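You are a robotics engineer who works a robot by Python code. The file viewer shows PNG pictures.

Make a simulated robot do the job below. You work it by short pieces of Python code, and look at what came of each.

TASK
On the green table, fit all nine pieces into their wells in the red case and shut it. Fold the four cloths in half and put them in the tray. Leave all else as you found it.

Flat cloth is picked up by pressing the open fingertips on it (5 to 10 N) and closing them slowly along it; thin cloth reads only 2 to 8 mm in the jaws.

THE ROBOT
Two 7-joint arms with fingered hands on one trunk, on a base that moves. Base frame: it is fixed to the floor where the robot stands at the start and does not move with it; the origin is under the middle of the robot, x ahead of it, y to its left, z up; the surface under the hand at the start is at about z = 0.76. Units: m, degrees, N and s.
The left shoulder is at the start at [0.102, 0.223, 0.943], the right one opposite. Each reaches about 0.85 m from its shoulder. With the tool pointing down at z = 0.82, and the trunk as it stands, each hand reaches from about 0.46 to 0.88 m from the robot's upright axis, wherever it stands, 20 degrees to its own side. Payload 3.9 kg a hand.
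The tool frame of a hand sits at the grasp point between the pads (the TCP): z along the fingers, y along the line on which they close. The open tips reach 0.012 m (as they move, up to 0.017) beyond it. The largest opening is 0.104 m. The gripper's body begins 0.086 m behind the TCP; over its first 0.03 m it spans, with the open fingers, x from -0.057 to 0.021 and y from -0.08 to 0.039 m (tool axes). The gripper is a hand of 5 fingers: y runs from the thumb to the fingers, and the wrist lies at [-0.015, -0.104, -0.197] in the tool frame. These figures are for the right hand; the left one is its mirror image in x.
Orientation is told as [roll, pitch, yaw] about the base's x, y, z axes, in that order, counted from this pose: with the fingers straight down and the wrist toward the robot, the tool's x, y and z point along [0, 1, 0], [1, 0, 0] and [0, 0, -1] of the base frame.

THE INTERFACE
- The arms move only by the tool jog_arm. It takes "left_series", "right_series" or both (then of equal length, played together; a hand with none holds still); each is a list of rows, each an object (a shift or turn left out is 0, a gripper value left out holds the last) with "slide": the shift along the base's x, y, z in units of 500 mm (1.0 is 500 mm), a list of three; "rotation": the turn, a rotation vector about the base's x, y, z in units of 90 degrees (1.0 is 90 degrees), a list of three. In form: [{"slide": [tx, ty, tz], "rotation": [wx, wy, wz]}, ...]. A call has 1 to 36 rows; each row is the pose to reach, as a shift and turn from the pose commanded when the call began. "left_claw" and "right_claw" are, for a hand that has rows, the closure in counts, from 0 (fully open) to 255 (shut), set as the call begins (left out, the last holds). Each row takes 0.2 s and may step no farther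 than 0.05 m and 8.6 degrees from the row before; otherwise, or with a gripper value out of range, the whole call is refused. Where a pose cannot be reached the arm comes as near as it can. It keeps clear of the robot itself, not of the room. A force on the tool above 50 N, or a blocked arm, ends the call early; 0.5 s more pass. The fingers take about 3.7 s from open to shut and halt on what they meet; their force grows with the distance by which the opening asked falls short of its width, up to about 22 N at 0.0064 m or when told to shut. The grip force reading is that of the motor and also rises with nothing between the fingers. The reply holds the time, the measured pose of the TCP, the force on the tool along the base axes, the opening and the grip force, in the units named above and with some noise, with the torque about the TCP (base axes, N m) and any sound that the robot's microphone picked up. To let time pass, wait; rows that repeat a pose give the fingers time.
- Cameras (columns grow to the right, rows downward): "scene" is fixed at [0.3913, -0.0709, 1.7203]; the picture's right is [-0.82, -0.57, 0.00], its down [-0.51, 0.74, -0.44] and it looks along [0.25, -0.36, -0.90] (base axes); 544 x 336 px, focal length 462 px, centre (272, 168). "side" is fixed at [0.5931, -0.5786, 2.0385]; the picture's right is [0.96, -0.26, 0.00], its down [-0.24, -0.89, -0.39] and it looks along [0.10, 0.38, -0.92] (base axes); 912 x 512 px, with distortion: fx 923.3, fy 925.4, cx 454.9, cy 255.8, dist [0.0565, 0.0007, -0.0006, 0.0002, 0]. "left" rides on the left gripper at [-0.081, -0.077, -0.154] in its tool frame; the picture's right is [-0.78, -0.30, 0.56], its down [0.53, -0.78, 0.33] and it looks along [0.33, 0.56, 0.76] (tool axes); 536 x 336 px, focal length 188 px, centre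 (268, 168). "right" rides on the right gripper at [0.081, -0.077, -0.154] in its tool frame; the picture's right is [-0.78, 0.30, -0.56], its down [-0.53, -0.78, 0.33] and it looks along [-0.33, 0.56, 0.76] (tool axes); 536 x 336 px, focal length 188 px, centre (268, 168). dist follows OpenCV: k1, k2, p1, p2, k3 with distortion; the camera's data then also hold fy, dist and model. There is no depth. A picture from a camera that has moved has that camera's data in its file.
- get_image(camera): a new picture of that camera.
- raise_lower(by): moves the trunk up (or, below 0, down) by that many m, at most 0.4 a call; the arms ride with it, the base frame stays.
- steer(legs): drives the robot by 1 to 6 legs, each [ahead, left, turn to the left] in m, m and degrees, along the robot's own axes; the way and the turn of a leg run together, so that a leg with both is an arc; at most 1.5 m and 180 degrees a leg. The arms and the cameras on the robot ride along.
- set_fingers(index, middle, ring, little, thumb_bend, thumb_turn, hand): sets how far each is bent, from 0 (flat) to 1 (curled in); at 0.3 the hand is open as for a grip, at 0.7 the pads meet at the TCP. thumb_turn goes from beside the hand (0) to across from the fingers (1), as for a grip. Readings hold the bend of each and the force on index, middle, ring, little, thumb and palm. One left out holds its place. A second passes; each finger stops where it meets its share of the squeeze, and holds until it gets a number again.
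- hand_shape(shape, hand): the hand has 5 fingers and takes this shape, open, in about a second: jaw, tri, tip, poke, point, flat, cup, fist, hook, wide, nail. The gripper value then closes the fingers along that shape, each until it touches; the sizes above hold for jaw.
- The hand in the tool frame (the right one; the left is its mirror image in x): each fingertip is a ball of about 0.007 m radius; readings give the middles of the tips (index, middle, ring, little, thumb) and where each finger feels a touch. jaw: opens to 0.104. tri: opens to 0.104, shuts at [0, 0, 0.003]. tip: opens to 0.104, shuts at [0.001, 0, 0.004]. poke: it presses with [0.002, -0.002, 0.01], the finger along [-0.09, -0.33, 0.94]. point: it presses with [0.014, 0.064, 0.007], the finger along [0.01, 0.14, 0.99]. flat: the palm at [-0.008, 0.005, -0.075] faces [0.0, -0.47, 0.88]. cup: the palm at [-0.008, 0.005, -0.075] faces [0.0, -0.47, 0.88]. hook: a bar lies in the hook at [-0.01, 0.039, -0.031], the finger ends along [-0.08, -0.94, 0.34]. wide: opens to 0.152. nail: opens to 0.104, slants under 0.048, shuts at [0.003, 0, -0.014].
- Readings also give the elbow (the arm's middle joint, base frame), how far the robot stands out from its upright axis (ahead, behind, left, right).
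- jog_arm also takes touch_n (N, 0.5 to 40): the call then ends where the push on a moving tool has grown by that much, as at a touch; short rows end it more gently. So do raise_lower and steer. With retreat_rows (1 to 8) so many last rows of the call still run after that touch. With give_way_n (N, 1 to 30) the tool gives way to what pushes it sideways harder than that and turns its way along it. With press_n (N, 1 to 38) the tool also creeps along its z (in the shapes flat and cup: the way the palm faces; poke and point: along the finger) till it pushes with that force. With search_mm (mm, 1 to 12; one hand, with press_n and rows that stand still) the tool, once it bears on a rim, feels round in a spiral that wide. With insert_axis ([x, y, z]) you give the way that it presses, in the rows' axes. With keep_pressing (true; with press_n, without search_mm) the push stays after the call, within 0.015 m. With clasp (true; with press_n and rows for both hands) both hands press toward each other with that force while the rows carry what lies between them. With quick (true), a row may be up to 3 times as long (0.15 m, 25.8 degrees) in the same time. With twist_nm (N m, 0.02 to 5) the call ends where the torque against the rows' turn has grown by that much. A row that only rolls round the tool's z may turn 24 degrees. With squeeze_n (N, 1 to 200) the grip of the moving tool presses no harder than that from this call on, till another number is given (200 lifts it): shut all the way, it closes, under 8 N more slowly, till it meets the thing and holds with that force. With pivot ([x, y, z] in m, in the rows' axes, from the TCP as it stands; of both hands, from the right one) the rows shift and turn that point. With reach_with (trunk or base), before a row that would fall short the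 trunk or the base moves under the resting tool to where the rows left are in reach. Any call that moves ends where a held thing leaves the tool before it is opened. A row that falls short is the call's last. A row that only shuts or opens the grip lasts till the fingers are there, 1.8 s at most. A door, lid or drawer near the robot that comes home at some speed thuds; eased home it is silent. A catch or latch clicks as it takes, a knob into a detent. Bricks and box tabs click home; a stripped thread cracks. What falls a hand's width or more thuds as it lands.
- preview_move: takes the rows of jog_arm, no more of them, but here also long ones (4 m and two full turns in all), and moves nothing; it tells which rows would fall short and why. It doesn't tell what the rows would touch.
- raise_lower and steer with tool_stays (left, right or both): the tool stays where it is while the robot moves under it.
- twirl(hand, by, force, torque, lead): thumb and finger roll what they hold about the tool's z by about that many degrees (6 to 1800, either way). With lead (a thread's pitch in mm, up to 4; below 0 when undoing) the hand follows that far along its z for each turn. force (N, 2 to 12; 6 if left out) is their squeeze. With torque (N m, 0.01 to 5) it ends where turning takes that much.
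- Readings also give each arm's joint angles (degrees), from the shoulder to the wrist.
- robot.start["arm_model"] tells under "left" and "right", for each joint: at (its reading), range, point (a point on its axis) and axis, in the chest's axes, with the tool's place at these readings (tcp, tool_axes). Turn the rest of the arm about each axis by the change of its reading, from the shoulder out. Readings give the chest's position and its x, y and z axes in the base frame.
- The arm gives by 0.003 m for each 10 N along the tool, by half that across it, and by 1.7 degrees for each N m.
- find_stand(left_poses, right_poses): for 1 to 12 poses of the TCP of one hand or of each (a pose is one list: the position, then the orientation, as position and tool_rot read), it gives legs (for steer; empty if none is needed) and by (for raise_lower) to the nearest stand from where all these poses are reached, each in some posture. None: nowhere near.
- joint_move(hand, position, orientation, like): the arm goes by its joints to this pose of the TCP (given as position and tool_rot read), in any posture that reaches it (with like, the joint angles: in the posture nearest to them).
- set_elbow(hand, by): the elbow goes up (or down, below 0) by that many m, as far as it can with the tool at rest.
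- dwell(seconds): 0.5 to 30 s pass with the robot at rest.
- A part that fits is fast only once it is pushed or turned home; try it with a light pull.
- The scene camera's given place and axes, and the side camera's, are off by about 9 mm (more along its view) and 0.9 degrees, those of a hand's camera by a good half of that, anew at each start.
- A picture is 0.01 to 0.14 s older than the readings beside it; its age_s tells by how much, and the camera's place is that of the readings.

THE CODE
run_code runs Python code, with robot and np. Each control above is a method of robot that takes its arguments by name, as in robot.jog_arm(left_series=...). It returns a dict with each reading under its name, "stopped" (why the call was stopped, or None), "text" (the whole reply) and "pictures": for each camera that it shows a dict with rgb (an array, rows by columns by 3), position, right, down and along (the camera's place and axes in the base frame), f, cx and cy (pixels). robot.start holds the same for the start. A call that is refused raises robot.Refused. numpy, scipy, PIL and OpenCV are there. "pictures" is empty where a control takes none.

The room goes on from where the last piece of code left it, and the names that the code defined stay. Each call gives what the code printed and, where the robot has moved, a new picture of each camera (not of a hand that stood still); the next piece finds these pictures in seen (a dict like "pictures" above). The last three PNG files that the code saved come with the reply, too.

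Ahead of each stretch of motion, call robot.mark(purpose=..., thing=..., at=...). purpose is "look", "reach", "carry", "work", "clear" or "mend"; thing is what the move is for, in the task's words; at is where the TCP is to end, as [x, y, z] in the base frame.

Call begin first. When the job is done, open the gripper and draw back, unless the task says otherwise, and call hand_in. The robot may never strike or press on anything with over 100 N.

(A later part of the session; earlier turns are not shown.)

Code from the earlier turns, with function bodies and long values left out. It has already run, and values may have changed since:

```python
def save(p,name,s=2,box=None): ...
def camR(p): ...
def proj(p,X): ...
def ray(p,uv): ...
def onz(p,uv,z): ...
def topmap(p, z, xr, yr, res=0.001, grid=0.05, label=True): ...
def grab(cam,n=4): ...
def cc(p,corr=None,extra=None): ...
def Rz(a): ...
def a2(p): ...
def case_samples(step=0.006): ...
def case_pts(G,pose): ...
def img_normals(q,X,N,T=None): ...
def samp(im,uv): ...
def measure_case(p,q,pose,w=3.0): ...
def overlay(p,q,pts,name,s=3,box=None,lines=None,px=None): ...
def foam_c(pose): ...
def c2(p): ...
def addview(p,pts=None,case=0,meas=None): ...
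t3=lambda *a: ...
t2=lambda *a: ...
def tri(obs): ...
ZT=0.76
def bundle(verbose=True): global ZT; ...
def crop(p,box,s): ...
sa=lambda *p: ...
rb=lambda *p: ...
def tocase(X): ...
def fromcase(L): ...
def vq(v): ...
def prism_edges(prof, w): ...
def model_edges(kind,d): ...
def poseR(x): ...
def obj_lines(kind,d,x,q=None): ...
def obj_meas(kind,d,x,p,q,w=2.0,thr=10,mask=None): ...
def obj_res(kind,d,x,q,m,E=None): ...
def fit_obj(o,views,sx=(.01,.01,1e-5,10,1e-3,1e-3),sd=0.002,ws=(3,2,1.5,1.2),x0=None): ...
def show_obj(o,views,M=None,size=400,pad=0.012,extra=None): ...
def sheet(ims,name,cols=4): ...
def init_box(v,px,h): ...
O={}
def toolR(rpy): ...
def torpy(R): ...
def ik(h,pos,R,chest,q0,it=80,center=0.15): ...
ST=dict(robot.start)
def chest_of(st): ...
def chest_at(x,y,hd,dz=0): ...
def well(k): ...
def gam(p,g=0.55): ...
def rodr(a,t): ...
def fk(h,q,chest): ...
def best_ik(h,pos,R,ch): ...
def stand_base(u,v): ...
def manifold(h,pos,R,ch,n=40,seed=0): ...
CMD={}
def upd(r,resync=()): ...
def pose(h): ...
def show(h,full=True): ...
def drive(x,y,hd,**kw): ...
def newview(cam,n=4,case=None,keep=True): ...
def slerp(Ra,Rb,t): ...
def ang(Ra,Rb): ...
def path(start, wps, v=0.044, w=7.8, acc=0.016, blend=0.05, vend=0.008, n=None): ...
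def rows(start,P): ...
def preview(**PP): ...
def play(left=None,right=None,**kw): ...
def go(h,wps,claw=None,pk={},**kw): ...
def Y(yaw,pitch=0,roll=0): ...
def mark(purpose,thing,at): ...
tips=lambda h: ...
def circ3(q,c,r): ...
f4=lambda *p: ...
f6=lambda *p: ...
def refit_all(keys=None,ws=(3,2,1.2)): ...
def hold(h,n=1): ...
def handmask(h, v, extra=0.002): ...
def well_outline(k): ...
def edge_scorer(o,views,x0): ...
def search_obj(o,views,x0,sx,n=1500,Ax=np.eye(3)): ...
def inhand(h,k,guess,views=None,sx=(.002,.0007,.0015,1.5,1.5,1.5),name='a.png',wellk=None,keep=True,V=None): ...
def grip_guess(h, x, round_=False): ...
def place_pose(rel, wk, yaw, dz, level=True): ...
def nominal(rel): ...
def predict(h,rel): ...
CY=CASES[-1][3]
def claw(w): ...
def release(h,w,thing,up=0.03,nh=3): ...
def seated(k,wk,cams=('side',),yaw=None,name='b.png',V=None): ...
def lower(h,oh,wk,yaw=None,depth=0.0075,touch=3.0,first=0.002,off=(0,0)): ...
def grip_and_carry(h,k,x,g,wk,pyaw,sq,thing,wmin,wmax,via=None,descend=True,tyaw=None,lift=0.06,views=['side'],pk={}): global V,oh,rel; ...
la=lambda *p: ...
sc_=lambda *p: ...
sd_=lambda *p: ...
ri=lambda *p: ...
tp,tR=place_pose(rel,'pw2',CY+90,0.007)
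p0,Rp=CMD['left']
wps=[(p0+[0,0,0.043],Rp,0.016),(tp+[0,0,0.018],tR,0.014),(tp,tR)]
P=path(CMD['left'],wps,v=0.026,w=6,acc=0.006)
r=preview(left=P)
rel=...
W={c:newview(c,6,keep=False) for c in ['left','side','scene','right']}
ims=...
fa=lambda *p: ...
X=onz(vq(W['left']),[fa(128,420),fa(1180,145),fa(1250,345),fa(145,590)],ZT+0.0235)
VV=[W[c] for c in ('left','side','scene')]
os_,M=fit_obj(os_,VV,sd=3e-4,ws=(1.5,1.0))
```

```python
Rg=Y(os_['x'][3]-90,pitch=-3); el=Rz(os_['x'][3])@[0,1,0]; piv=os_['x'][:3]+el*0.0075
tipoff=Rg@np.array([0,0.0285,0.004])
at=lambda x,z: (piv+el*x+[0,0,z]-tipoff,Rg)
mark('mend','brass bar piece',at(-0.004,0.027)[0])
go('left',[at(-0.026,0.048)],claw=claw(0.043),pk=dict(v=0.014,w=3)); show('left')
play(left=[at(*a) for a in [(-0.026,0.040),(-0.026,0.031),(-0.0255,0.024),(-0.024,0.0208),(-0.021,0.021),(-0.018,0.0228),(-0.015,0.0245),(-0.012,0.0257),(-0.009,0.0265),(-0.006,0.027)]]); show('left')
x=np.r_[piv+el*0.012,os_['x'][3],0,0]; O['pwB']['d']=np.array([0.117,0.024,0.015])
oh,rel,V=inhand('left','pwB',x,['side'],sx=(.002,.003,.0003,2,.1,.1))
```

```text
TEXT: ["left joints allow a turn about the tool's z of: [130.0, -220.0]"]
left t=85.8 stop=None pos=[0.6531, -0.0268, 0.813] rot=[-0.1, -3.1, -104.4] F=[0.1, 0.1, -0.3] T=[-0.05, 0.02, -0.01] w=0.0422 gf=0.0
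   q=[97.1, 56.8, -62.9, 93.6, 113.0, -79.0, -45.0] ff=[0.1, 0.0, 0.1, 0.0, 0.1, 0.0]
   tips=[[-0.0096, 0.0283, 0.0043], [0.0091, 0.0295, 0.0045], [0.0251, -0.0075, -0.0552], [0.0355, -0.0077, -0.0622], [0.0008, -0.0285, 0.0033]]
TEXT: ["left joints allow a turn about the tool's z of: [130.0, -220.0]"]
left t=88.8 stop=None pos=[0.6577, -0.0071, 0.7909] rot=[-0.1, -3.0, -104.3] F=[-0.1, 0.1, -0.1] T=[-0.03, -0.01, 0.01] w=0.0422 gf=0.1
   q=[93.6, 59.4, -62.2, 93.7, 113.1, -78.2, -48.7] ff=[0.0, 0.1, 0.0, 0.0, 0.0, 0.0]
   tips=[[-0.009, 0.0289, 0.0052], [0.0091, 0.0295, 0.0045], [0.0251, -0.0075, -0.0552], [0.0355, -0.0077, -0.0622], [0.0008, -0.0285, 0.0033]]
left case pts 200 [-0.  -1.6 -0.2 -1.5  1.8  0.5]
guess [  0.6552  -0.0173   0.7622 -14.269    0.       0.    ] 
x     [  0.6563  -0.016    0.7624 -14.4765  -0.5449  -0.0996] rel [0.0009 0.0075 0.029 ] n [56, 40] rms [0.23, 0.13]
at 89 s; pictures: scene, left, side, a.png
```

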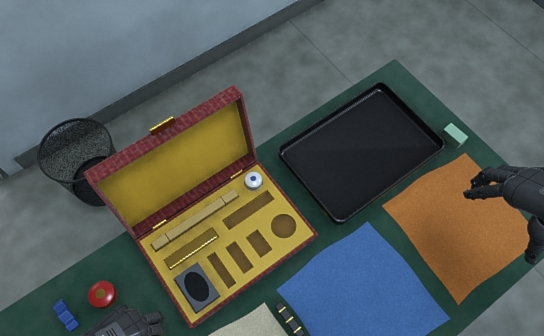

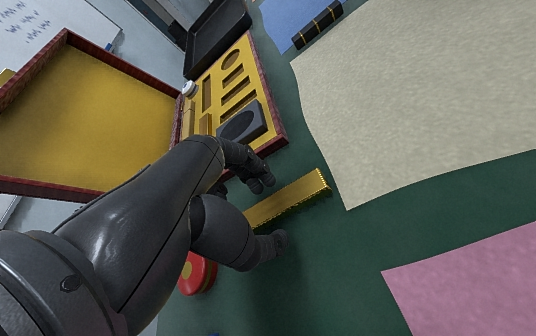

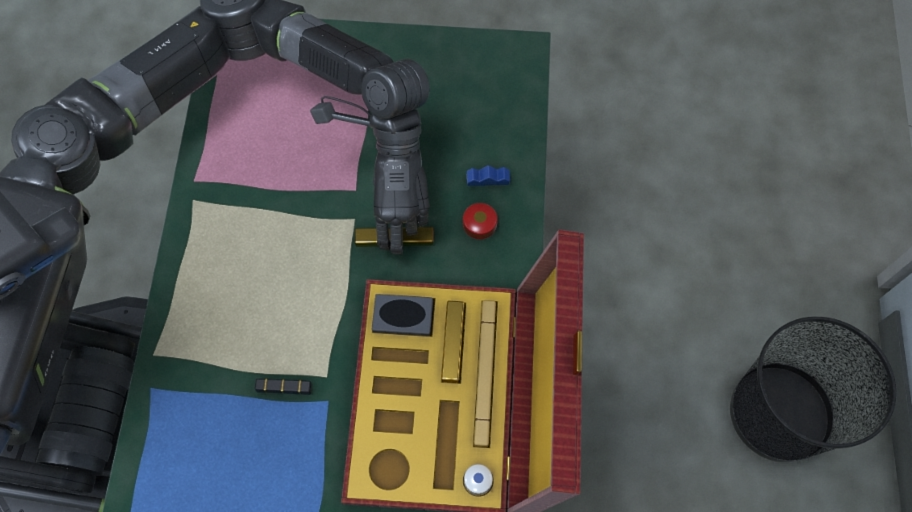

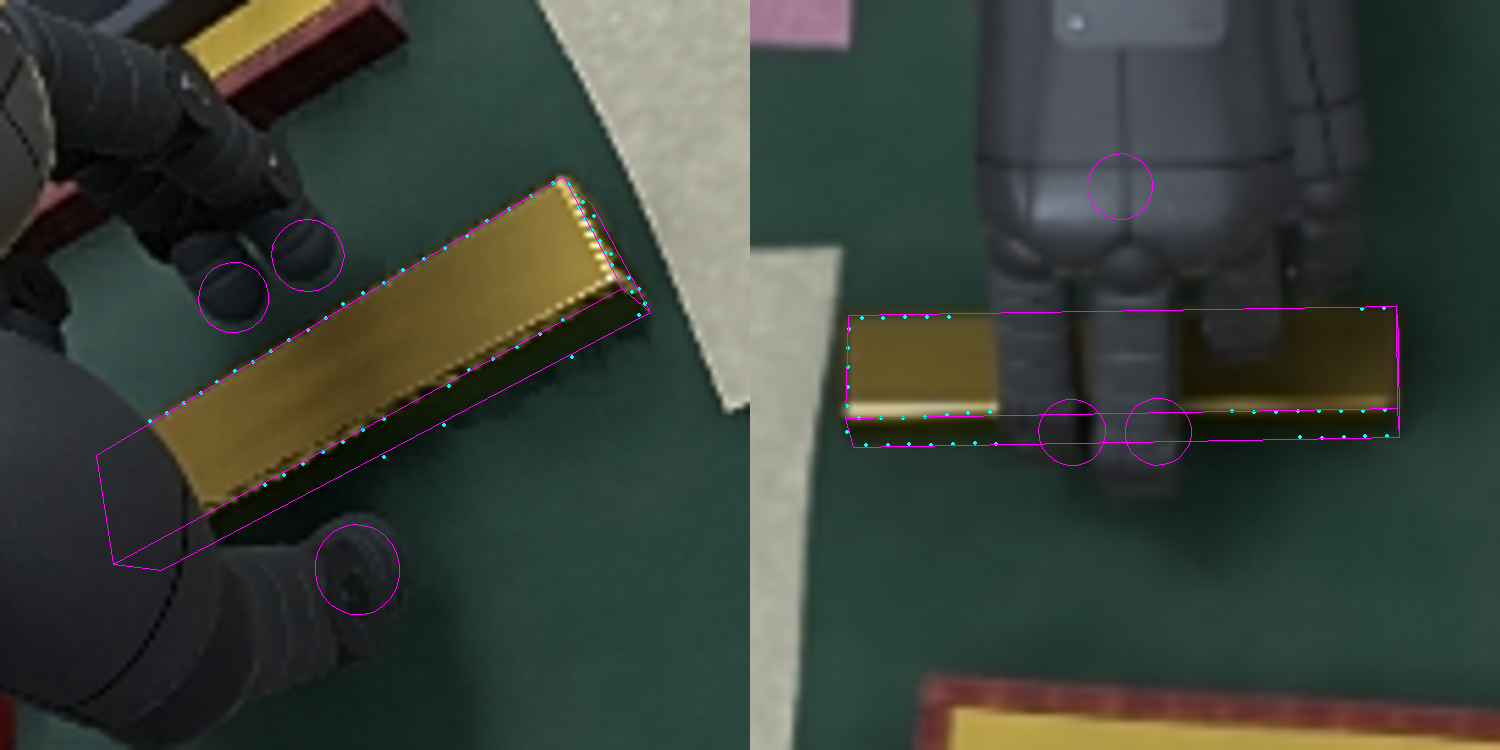

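```python
Rg=Y(oh['x'][3]-90,pitch=-3); ey=Rz(oh['x'][3])@[0,-1,0]
g=np.r_[oh['x'][:2],0.7740]+ey*0.0015
mark('mend','brass bar piece',g)
play(left=[(g+ey*a+[0,0,z],Rg) for a,z in ((-0.004,0.016),(0,0.011),(0,0.005),(0,0.0015),(0,0))]); show('left')
play(left=hold('left',1),left_claw=255,squeeze_n=200); show('left')
def touch_h(h):
    p,R=pose(h); return [None if t is None else round(1e3*((R@np.array(t)+p)[2]-ZT),1) for t in ST[h+'_touch']]
print(ST['left_touch'],touch_h('left'))
x=oh['x'].copy(); x[2]=ZT; x[4:]=0
oh,rel,V=inhand('left','pwB',grip_guess('left',x),['side'],sx=(.0012,.001,.0005,2,.3,.3))
```

```text
TEXT: ["left joints allow a turn about the tool's z of: [130.0, -200.0]"]
left t=90.3 stop=None pos=[0.6558, -0.0183, 0.7737] rot=[-0.1, -3.0, -104.3] F=[-0.1, 0.4, 0.5] T=[-0.01, -0.01, 0.01] w=0.0425 gf=0.1
   q=[92.8, 58.5, -64.5, 94.1, 112.2, -75.2, -48.9] ff=[0.0, 0.0, 0.0, 0.1, 0.9, 0.0]
   tips=[[-0.009, 0.0289, 0.0052], [0.0091, 0.0295, 0.0045], [0.0251, -0.0075, -0.0552], [0.0355, -0.0077, -0.0622], [0.0008, -0.0285, 0.0033]]
TEXT: ["left joints allow a turn about the tool's z of: [130.0, -200.0]"]
left t=92.4 stop=None pos=[0.6558, -0.0186, 0.7735] rot=[0.0, -3.0, -104.3] F=[0.8, -1.1, 0.0] T=[-0.06, 0.0, 0.02] w=0.0170 gf=22.0
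   q=[92.8, 58.5, -64.6, 94.1, 112.2, -75.1, -48.9] ff=[10.1, 11.2, 0.0, 0.0, 20.0, 0.0]
   tips=[[-0.0089, 0.0137, 0.0041], [0.0079, 0.0126, 0.0043], [0.0251, -0.0065, -0.0602], [0.0365, -0.0081, -0.0655], [-0.0002, -0.0204, 0.0027]]
[[-0.0092, 0.0082, 0.0032], [0.0078, 0.0088, 0.0043], None, None, [-0.0009, -0.0161, 0.0028]] [np.float64(8.5), np.float64(7.5), None, None, np.float64(7.7)]
left case pts 210 [ 0.  -1.7 -0.9 -2.7  2.1  0.5]
guess [  0.6564  -0.0156   0.7622 -14.3      0.       0.    ] 
x     [  0.6559  -0.0157   0.7621 -14.5398  -0.0123  -0.132 ] rel [-0.0006 -0.0034  0.0112] n [38, 37] rms [0.14, 0.22]
at 92 s; pictures: scene, left, side, a.png
```

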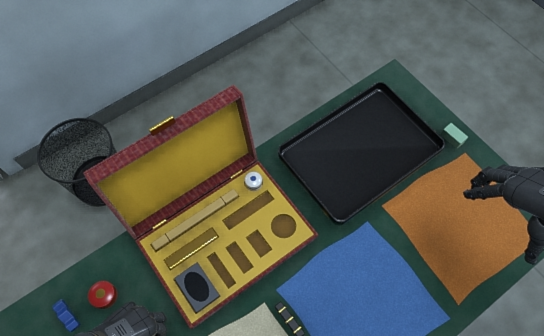

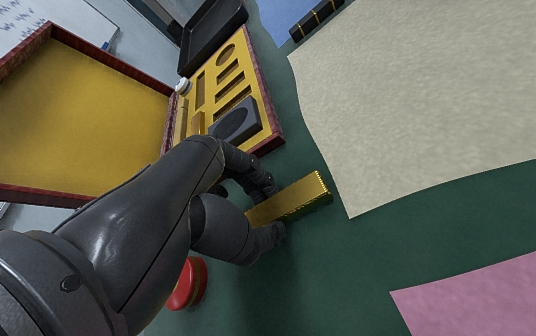

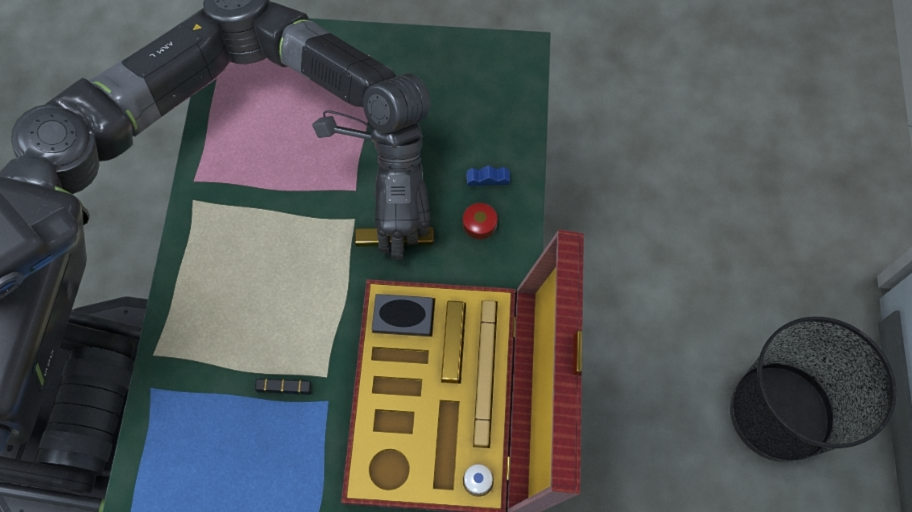

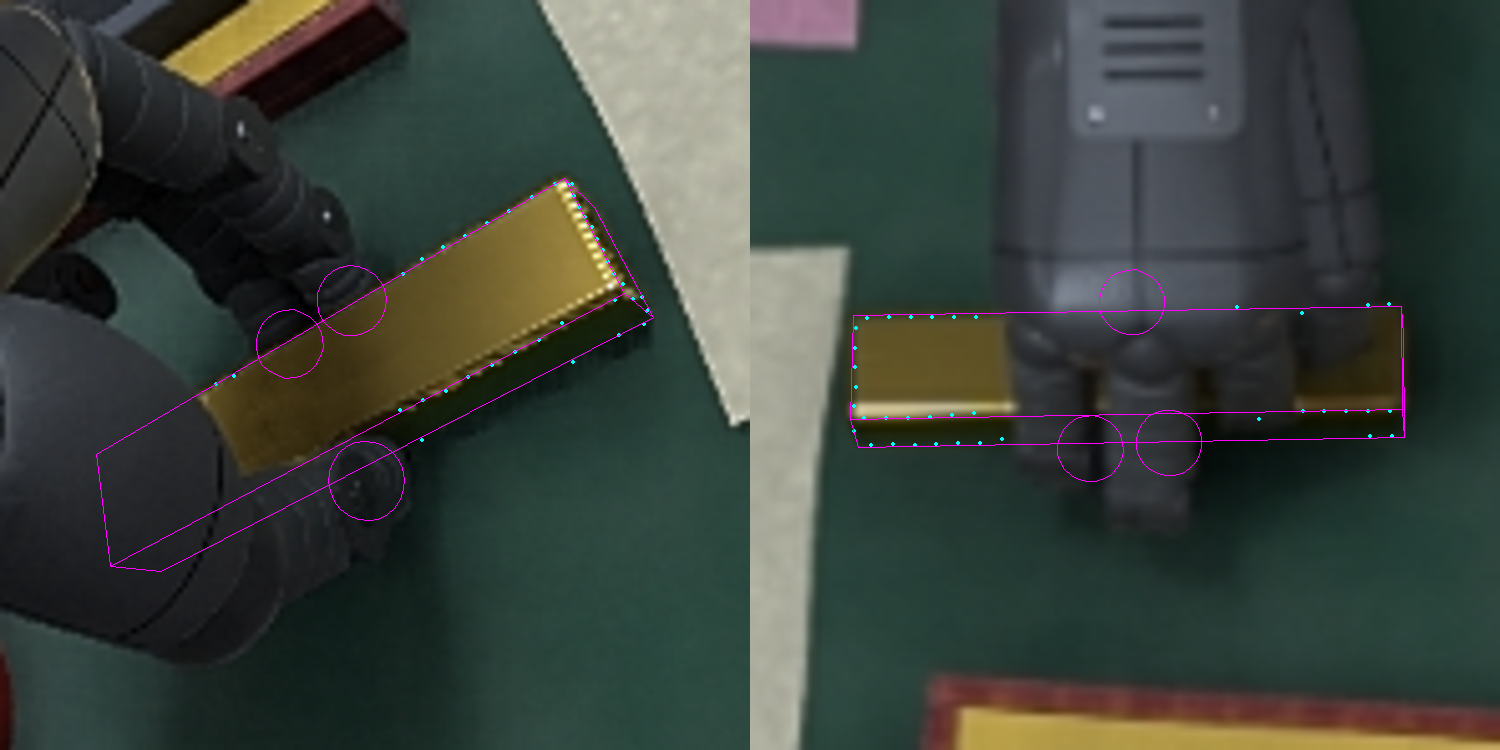

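```python
p0,Rp=CMD['left']; relg=rel
mark('carry','brass bar piece',well('pw2')+[0,0,0.011])
play(left=[(p0+[0,0,z],Rp) for z in (0.001,0.003,0.006)]); show('left'); print(ST['left_touch'],touch_h('left'))
oh,rel,V=inhand('left','pwB',predict('left',rel),['side'],sx=(.001,.001,.0012,2,3,1.5))
```

```text
TEXT: ["left joints allow a turn about the tool's z of: [130.0, -200.0]"]
left t=93.4 stop=None pos=[0.6554, -0.0178, 0.7778] rot=[-0.1, -3.0, -104.3] F=[0.0, 0.4, -4.0] T=[-0.07, 0.01, 0.01] w=0.0163 gf=22.1
   q=[93.2, 58.6, -64.3, 94.2, 112.4, -75.7, -48.5] ff=[9.6, 10.6, 0.0, 0.1, 20.2, 0.0]
   tips=[[-0.0076, 0.013, 0.004], [0.011, 0.0127, 0.0034], [0.0242, -0.0044, -0.0648], [0.0368, -0.0057, -0.0701], [-0.0002, -0.0212, 0.0034]]
[[-0.0075, 0.0086, 0.0036], [0.0091, 0.0068, 0.0042], None, None, [-0.0006, -0.017, 0.003]] [np.float64(12.5), np.float64(11.7), None, None, np.float64(11.7)]
left case pts 204 [ 0.1 -1.6 -0.1 -1.7  1.7  1.1]
guess [  0.6555  -0.0149   0.7664 -14.545   -0.0127  -0.0322] 
x     [  0.6561  -0.0146   0.7667 -10.2353  -0.7809  -0.3865] rel [-0.0001 -0.0038  0.0109] n [46, 31] rms [0.22, 0.11]
at 93 s; pictures: scene, left, side, a.png
```

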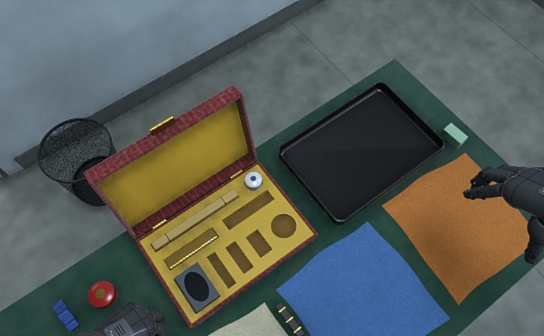

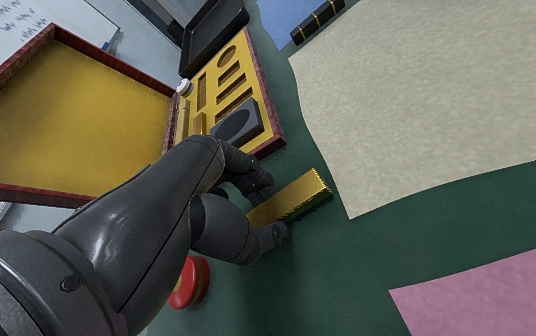

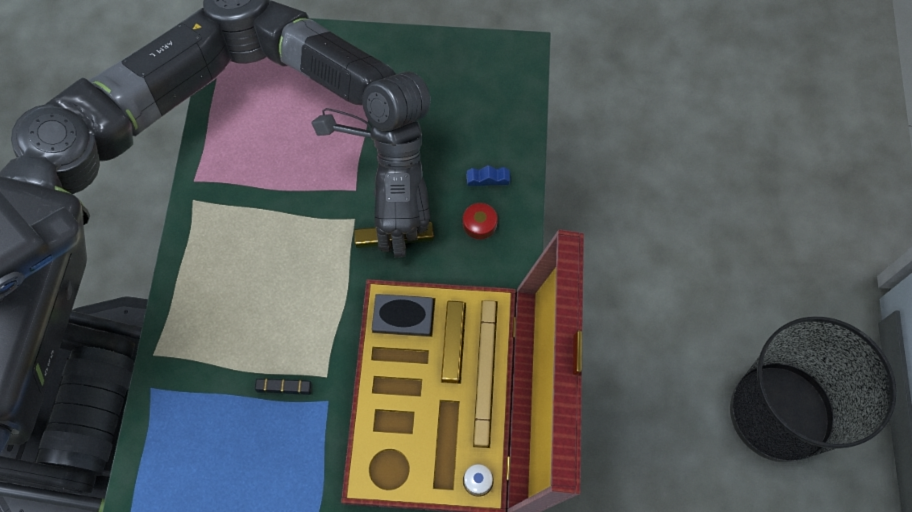

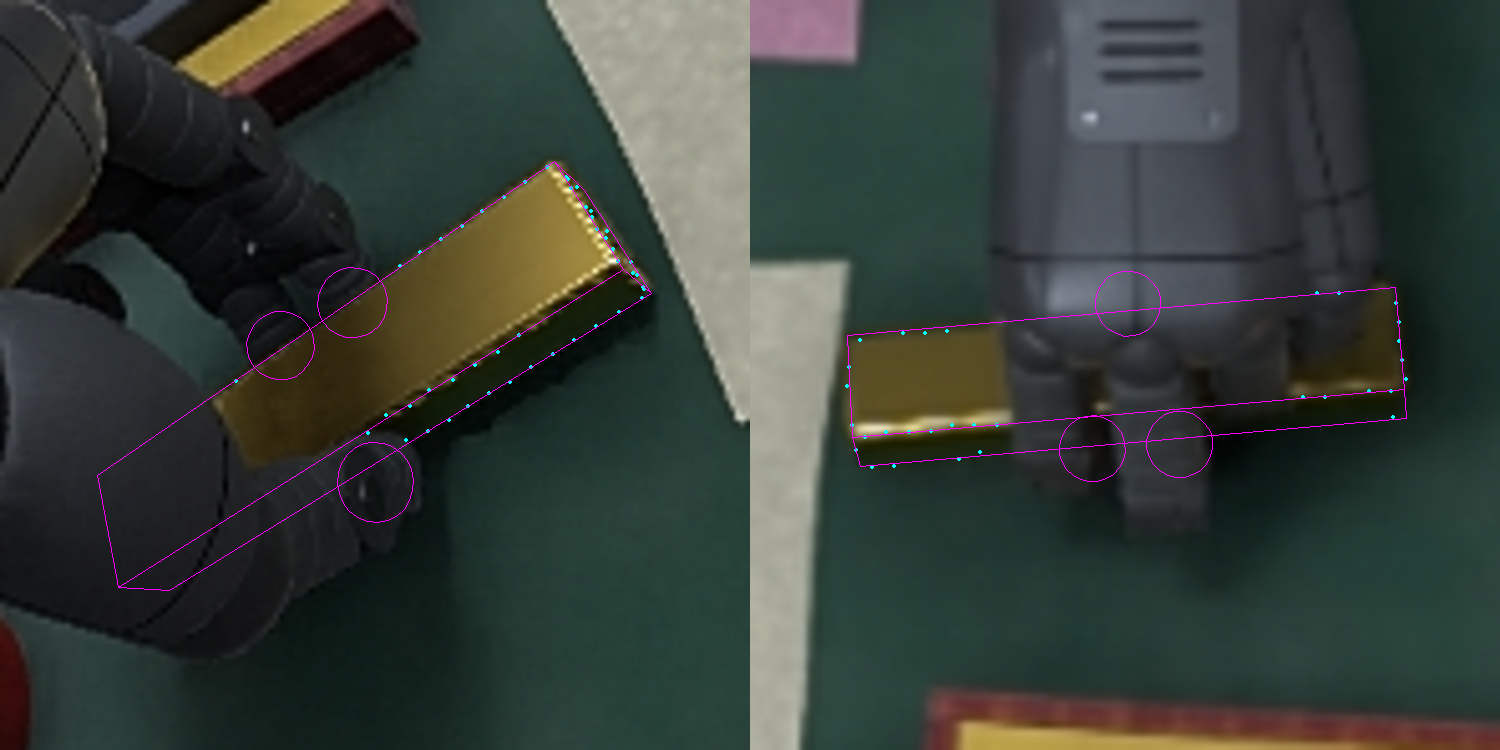

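```python
def path(start,wps,v=0.044,w=7.8,acc=0.016,blend=0.05,vend=0.008,n=None,v0=0.008):
    W=[(np.array(start[0],float),start[1],0)]+[(np.array(a[0],float),a[1],a[2] if len(a)>2 else blend) for a in wps]
    k=v/w; Ls=[max(np.linalg.norm(W[i+1][0]-W[i][0]),ang(W[i][1],W[i+1][1])*k,1e-6) for i in range(len(W)-1)]
    def at(i,t): return W[i][0]+(W[i+1][0]-W[i][0])*t,slerp(W[i][1],W[i+1][1],t)
    D=[]
    for i in range(len(Ls)):
        t0=0 if i==0 else min(W[i][2]/Ls[i],0.5); t1=1 if i==len(Ls)-1 else 1-min(W[i+1][2]/Ls[i],0.5)
        for t in np.linspace(t0,t1,max(2,int(Ls[i]*(t1-t0)/0.003)+2)): D.append(at(i,t))
        if i<len(Ls)-1:
            A=at(i,t1);B=W[i+1][:2];C=at(i+1,min(W[i+1][2]/Ls[i+1],0.5))
            for t in np.linspace(0,1,16)[1:-1]:
                D.append(((1-t)**2*A[0]+2*t*(1-t)*B[0]+t*t*C[0],slerp(slerp(A[1],B[1],t),slerp(B[1],C[1],t),t)))
    ds=np.array([max(np.linalg.norm(D[i+1][0]-D[i][0]),ang(D[i][1],D[i+1][1])*k)+1e-9 for i in range(len(D)-1)]); s=np.r_[0,np.cumsum(ds)]
    ss=np.linspace(0,s[-1],1500); vv=np.minimum(v,np.minimum(np.sqrt(min(v,v0)**2+2*acc*ss),np.sqrt(min(v,vend)**2+2*acc*0.7*(s[-1]-ss))))
    tt=np.r_[0,np.cumsum(np.diff(ss)/((vv[1:]+vv[:-1])/2))]; N=n or int(np.ceil(tt[-1])); out=[]
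    for j in range(1,N+1):
        sj=np.interp(tt[-1]*j/N,tt,ss); i=min(np.searchsorted(s,sj,'right')-1,len(ds)-1); t=min(1,(sj-s[i])/ds[i])
        out.append((D[i][0]+(D[i+1][0]-D[i][0])*t,slerp(D[i][1],D[i+1][1],t)))
    return out
def place_keep(h,x,wk,yaw,dz):
    p,R=CMD[h]; dR=Rz(yaw-x[3]); return well(wk)+[0,0,dz]+dR@(pose(h)[0]-x[:3]),dR@R
tp,tR=place_keep('left',oh['x'],'pw2',CY+90,0.006); print(tp,torpy(tR))
p0,Rp=CMD['left']
wps=[(p0+[0,0,0.034],Rp,0.017),(tp+[0,0,0.014],tR,0.012),(tp,tR)]
P=path(CMD['left'],wps,v=0.019,w=4.5,acc=0.003,v0=0.002,vend=0.002); r=preview(left=P)
print(np.round([np.r_[tocase(p+R@rel[0]),torpy(R)[2]] for p,R in P],3))
if 'every row' in r['text']:
    play(left=P); show('left')
    oh,rel,V=inhand('left','pwB',predict('left',rel),['side'],wellk='pw2',sx=(.001,.001,.0012,2.5,1.5,1.5))
```

```text
[ 0.65194163 -0.34068634  0.79752833] [  0.          -3.         -23.61194147]
every row is in reach
left fingertips at the last pose, as now bent (base frame): [[0.661, -0.354, 0.794], [0.667, -0.337, 0.794], [0.654, -0.315, 0.862], [0.658, -0.303, 0.867], [0.632, -0.334, 0.793]]
[[  -0.076    0.236   -0.008 -104.477]
 [  -0.076    0.236   -0.002 -104.477]
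 [  -0.076    0.236    0.007 -104.465]
 [  -0.074    0.233    0.018 -103.553]
 [  -0.07     0.22     0.022 -100.305]
 [  -0.065    0.205    0.022  -96.202]
 [  -0.06     0.188    0.022  -91.852]
 [  -0.055    0.172    0.022  -87.503]
 [  -0.049    0.155    0.022  -83.153]
 [  -0.044    0.139    0.022  -78.803]
 [  -0.039    0.122    0.022  -74.454]
 [  -0.033    0.105    0.021  -70.104]
 [  -0.028    0.089    0.021  -65.754]
 [  -0.023    0.072    0.021  -61.405]
 [  -0.017    0.055    0.021  -57.055]
 [  -0.012    0.039    0.021  -52.705]
 [  -0.006    0.022    0.021  -48.356]
 [  -0.001    0.005    0.021  -44.006]
 [   0.005   -0.011    0.02   -39.689]
 [   0.01    -0.026    0.02   -35.746]
 [   0.014   -0.04     0.02   -32.267]
 [   0.018   -0.051    0.02   -29.254]
 [   0.021   -0.061    0.02   -26.705]
 [   0.024   -0.069    0.019  -24.623]
 [   0.025   -0.073    0.014  -23.623]
 [   0.025   -0.073    0.009  -23.612]
 [   0.025   -0.073    0.006  -23.612]]
TEXT: ["left joints allow a turn about the tool's z of: [100.0, -60.0]"]
left t=99.9 stop=None pos=[0.652, -0.3406, 0.797] rot=[0.2, -3.1, -23.8] F=[0.3, 0.3, -4.1] T=[-0.05, 0.02, -0.03] w=0.0159 gf=21.9
   q=[109.6, 4.0, -82.8, 73.7, 51.2, -82.4, 69.1] ff=[7.9, 13.5, 0.0, 0.0, 21.5, 0.0]
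   tips=[[-0.0076, 0.013, 0.004], [0.0104, 0.0117, 0.0032], [0.0242, -0.0044, -0.0648], [0.0378, -0.0052, -0.0712], [0.0011, -0.0211, 0.0027]]
left case pts 121 [ 0.2 -0.1 -0.4 -0.3 -0.3  0.1]
guess [ 0.649  -0.3393  0.7859 70.2818 -0.9019 -0.6782] 
x     [ 0.648  -0.3375  0.7847 67.0891 -0.7468 -1.2745] rel [ 0.0012 -0.0056  0.012 ] n [47, 22] rms [0.22, 0.3]
at 100 s; pictures: scene, left, side, a.png
```

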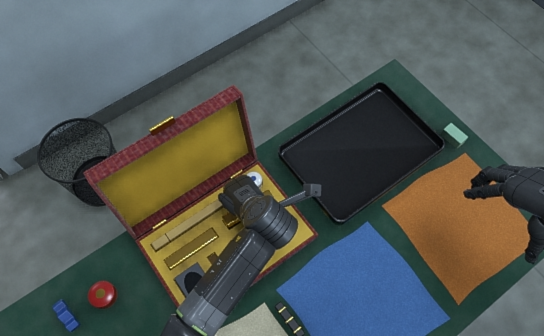

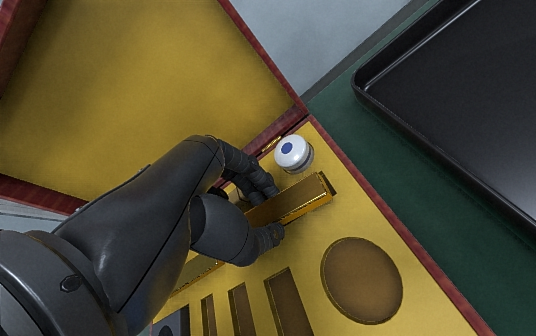

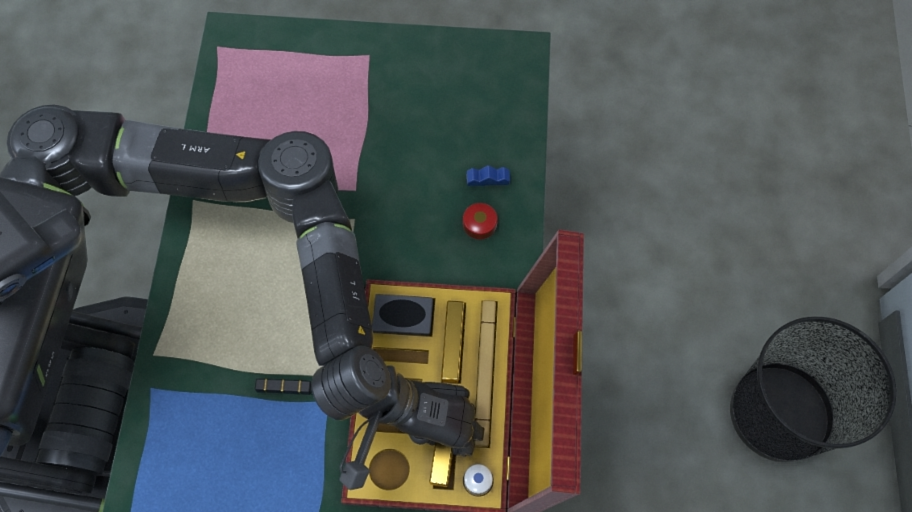

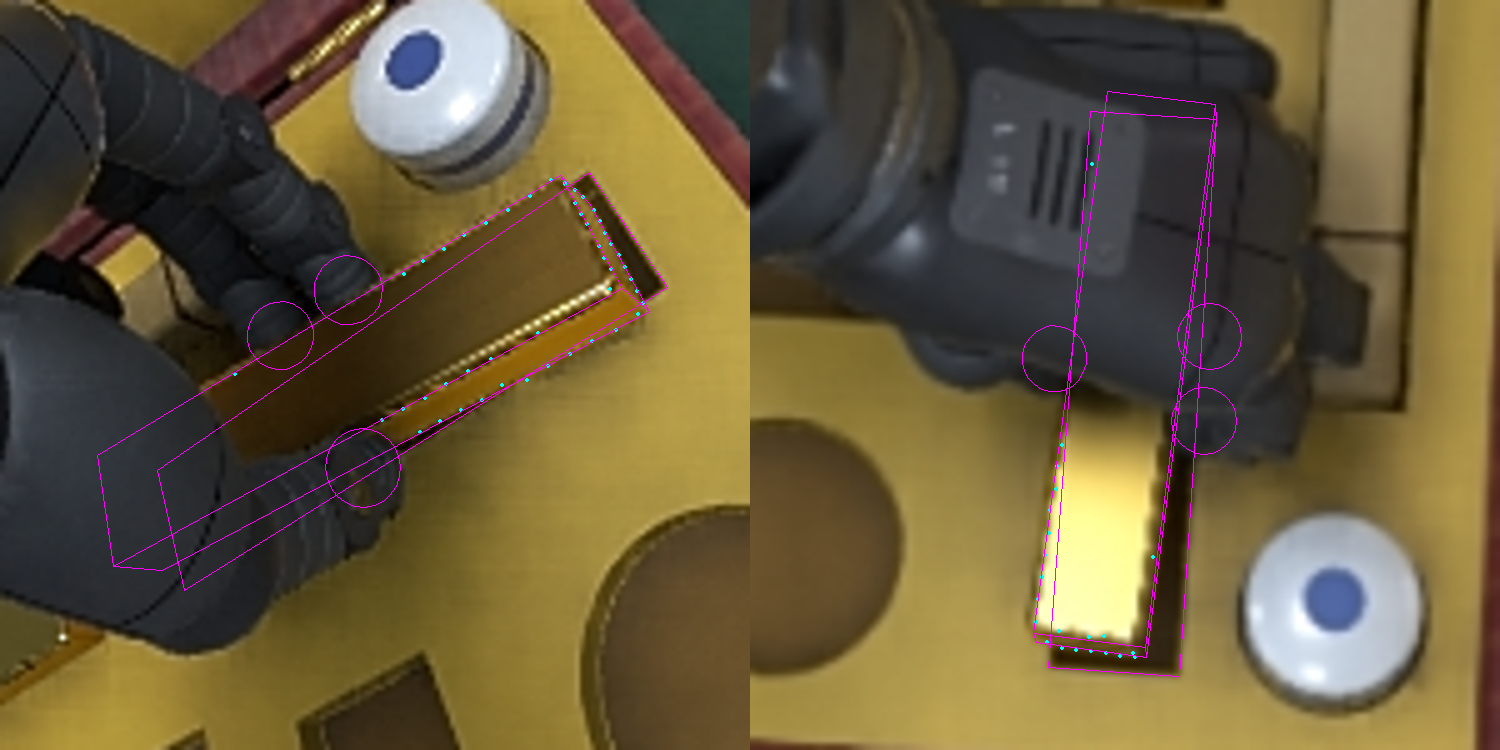

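```python
x=oh['x'].copy(); x[:2]+=(CMD['left'][1][:,1]*0.0007+CMD['left'][1][:,0]*-0.0005)[:2]
tp,tR=place_keep('left',x,'pw2',CY+90,0.003); p0,Rp=CMD['left']
play(left=[(p0+(tp-p0)*t,slerp(Rp,tR,t)) for t in (0.25,0.7,1)]); show('left')
oh,rel,V=inhand('left','pwB',predict('left',rel),['side'],wellk='pw2',sx=(.001,.001,.001,1.5,1,1))
print(np.round((oh['x'][:3]-well('pw2'))@Rz(CY)*1e3,1),oh['x'][3]-90-CY)
save(gam(V[0]['p'],0.7),'b.png',12,(240,160,350,240)); save(gam(V[1]['p'],0.7),'c.png',16,(420,440,470,500))
```

```text
TEXT: ["left joints allow a turn about the tool's z of: [100.0, -50.0]"]
left t=100.8 stop=None pos=[0.6526, -0.3418, 0.7952] rot=[0.3, -3.0, -20.4] F=[0.1, 0.5, -4.4] T=[-0.1, -0.03, -0.03] w=0.0159 gf=22.0
   q=[109.6, 2.6, -83.0, 72.1, 50.5, -84.3, 71.8] ff=[7.9, 13.3, 0.0, 0.1, 21.5, 0.0]
   tips=[[-0.0076, 0.013, 0.004], [0.0104, 0.0117, 0.0032], [0.0242, -0.0044, -0.0648], [0.0378, -0.0052, -0.0712], [0.0011, -0.0211, 0.0027]]
left case pts 119 [ 0.2 -0.2 -0.4 -0.1 -0.7  1. ]
guess [ 0.6484 -0.3389  0.7829 70.4921 -0.6483 -1.3759] 
x     [ 0.6487 -0.3388  0.782  70.2915 -0.6981 -1.6543] rel [ 0.0014 -0.0054  0.013 ] n [50, 23] rms [0.19, 0.21]
[-0.4  0.5  1.5] -0.3377734364922169
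at 101 s; pictures: scene, left, side, a.png, b.png, c.png
```

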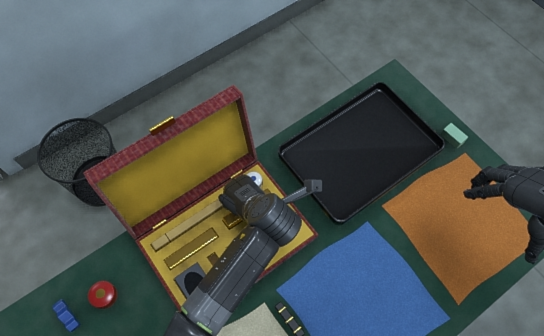

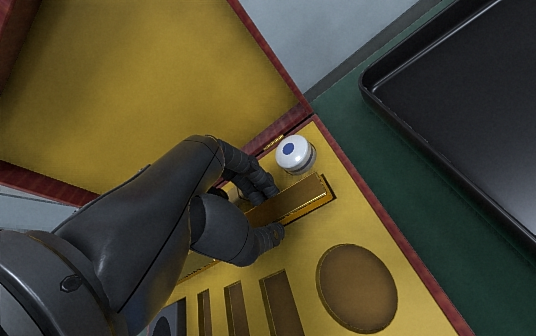

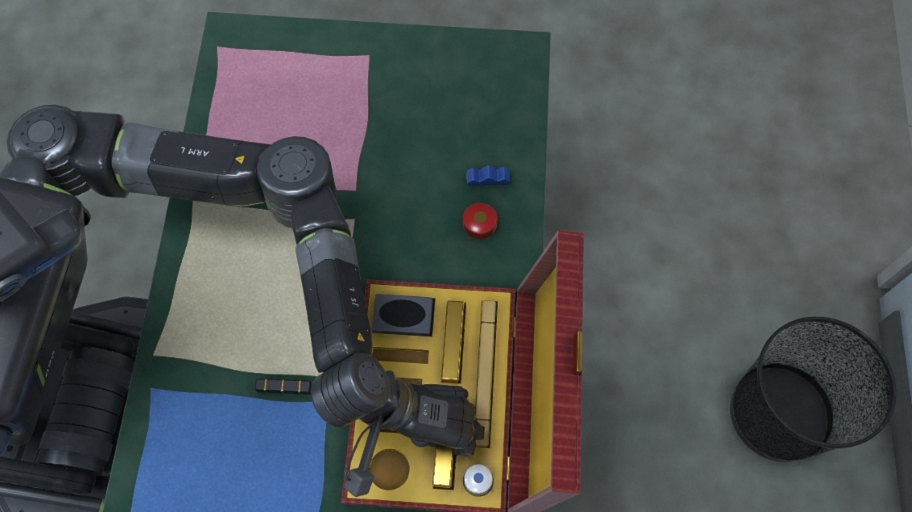

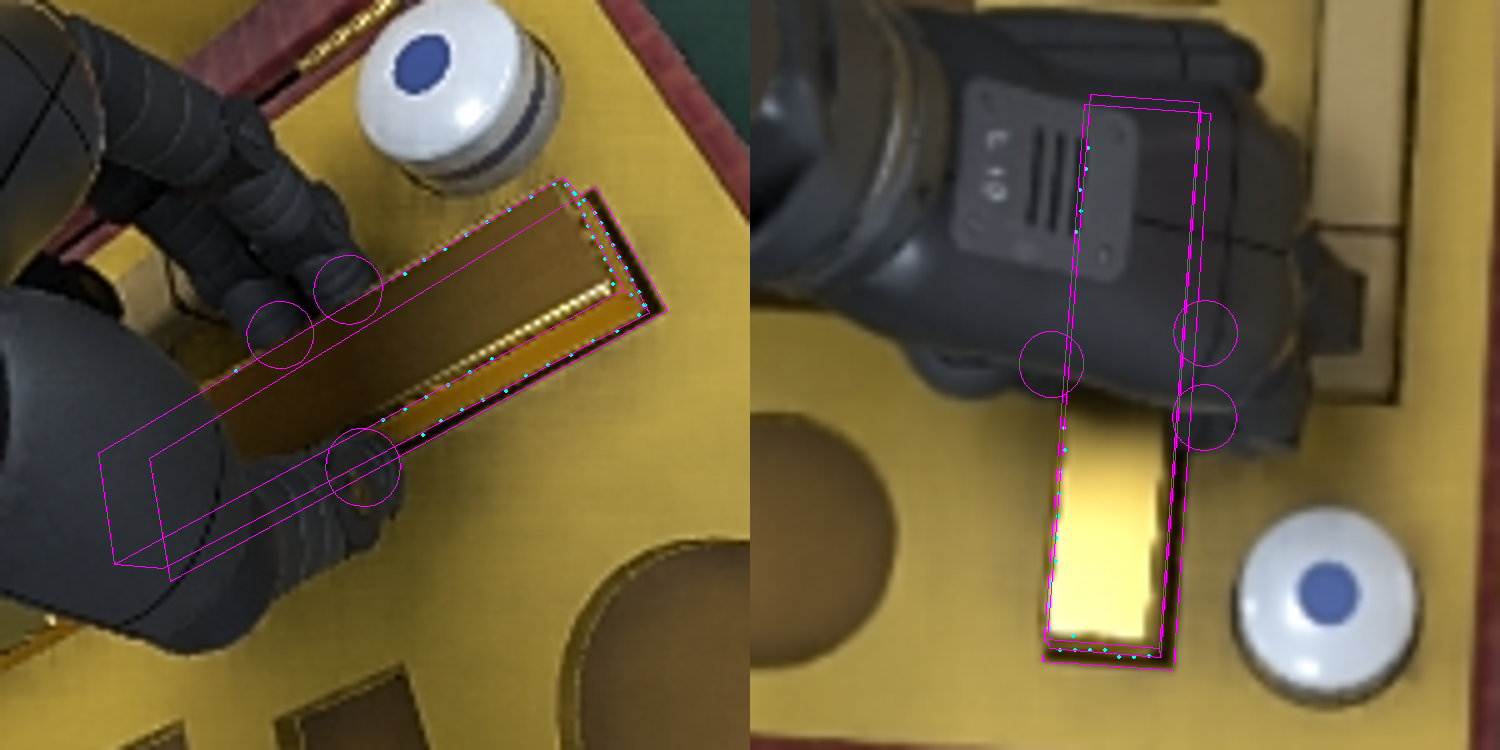

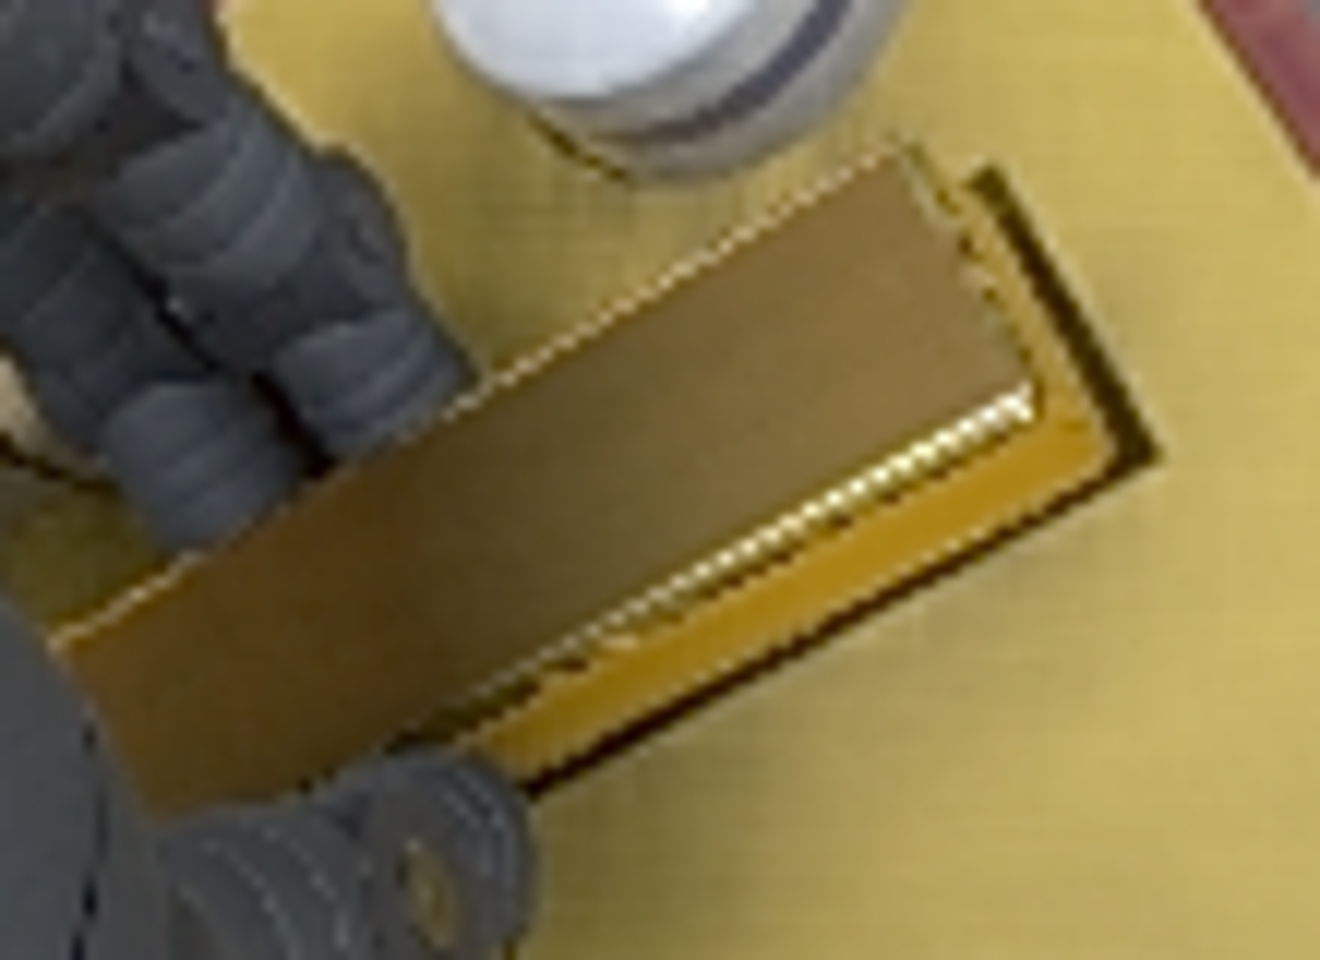

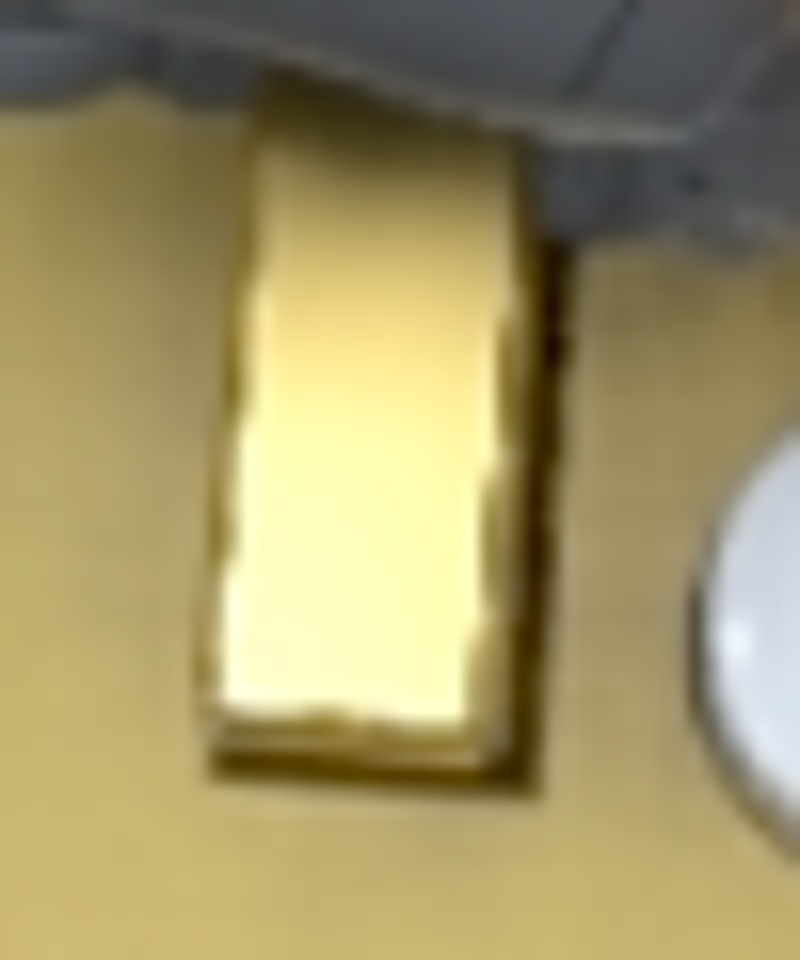

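```python
dep=lower('left',oh,'pw2',CY+90,depth=0.004,first=0.001,touch=2.5,off=(Rz(CY)@[0.0003,0,0])[:2]); print(ST['left_touch'])
v=newview('left',4,keep=False); save(gam(v['p'],0.7),'b.png',10,(240,160,350,240))
```

```text
offset mm [-0.7  0.5  1.5] dyaw 0.34
TEXT: ["left joints allow a turn about the tool's z of: [100.0, -50.0]", "stopped in row 4 (left hand): the force on the tool changed by as much as was asked; the commanded pose now lies on the row's line, as far along as the tool got"]
left t=102.3 stop=stopped in row 4 (left hand): the force on the tool changed by as much as was asked; the commanded pose now lies on the row's line, as far along as the tool got pos=[0.6533, -0.3426, 0.7911] rot=[0.4, -2.8, -19.8] F=[0.1, 0.1, -2.9] T=[-0.05, 0.0, 0.0] w=0.0152 gf=21.8
   q=[109.2, 2.2, -83.2, 71.5, 50.1, -84.4, 72.1] ff=[8.3, 13.5, 0.1, 0.0, 23.0, 0.0]
   tips=[[-0.0085, 0.0115, 0.0031], [0.0104, 0.0117, 0.0032], [0.0242, -0.0044, -0.0648], [0.0378, -0.0052, -0.0712], [0.0007, -0.0214, 0.0022]]
piece bottom rel foam mm -2.6
[[-0.0085, 0.0078, 0.0034], [0.0095, 0.0083, 0.0034], None, None, [0.0012, -0.0172, 0.0047]]
left case pts 104 [ 0.2 -0.1 -0.2 -0.4 -0.6 -0.1]
at 102 s; pictures: scene, left, side, b.png
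```

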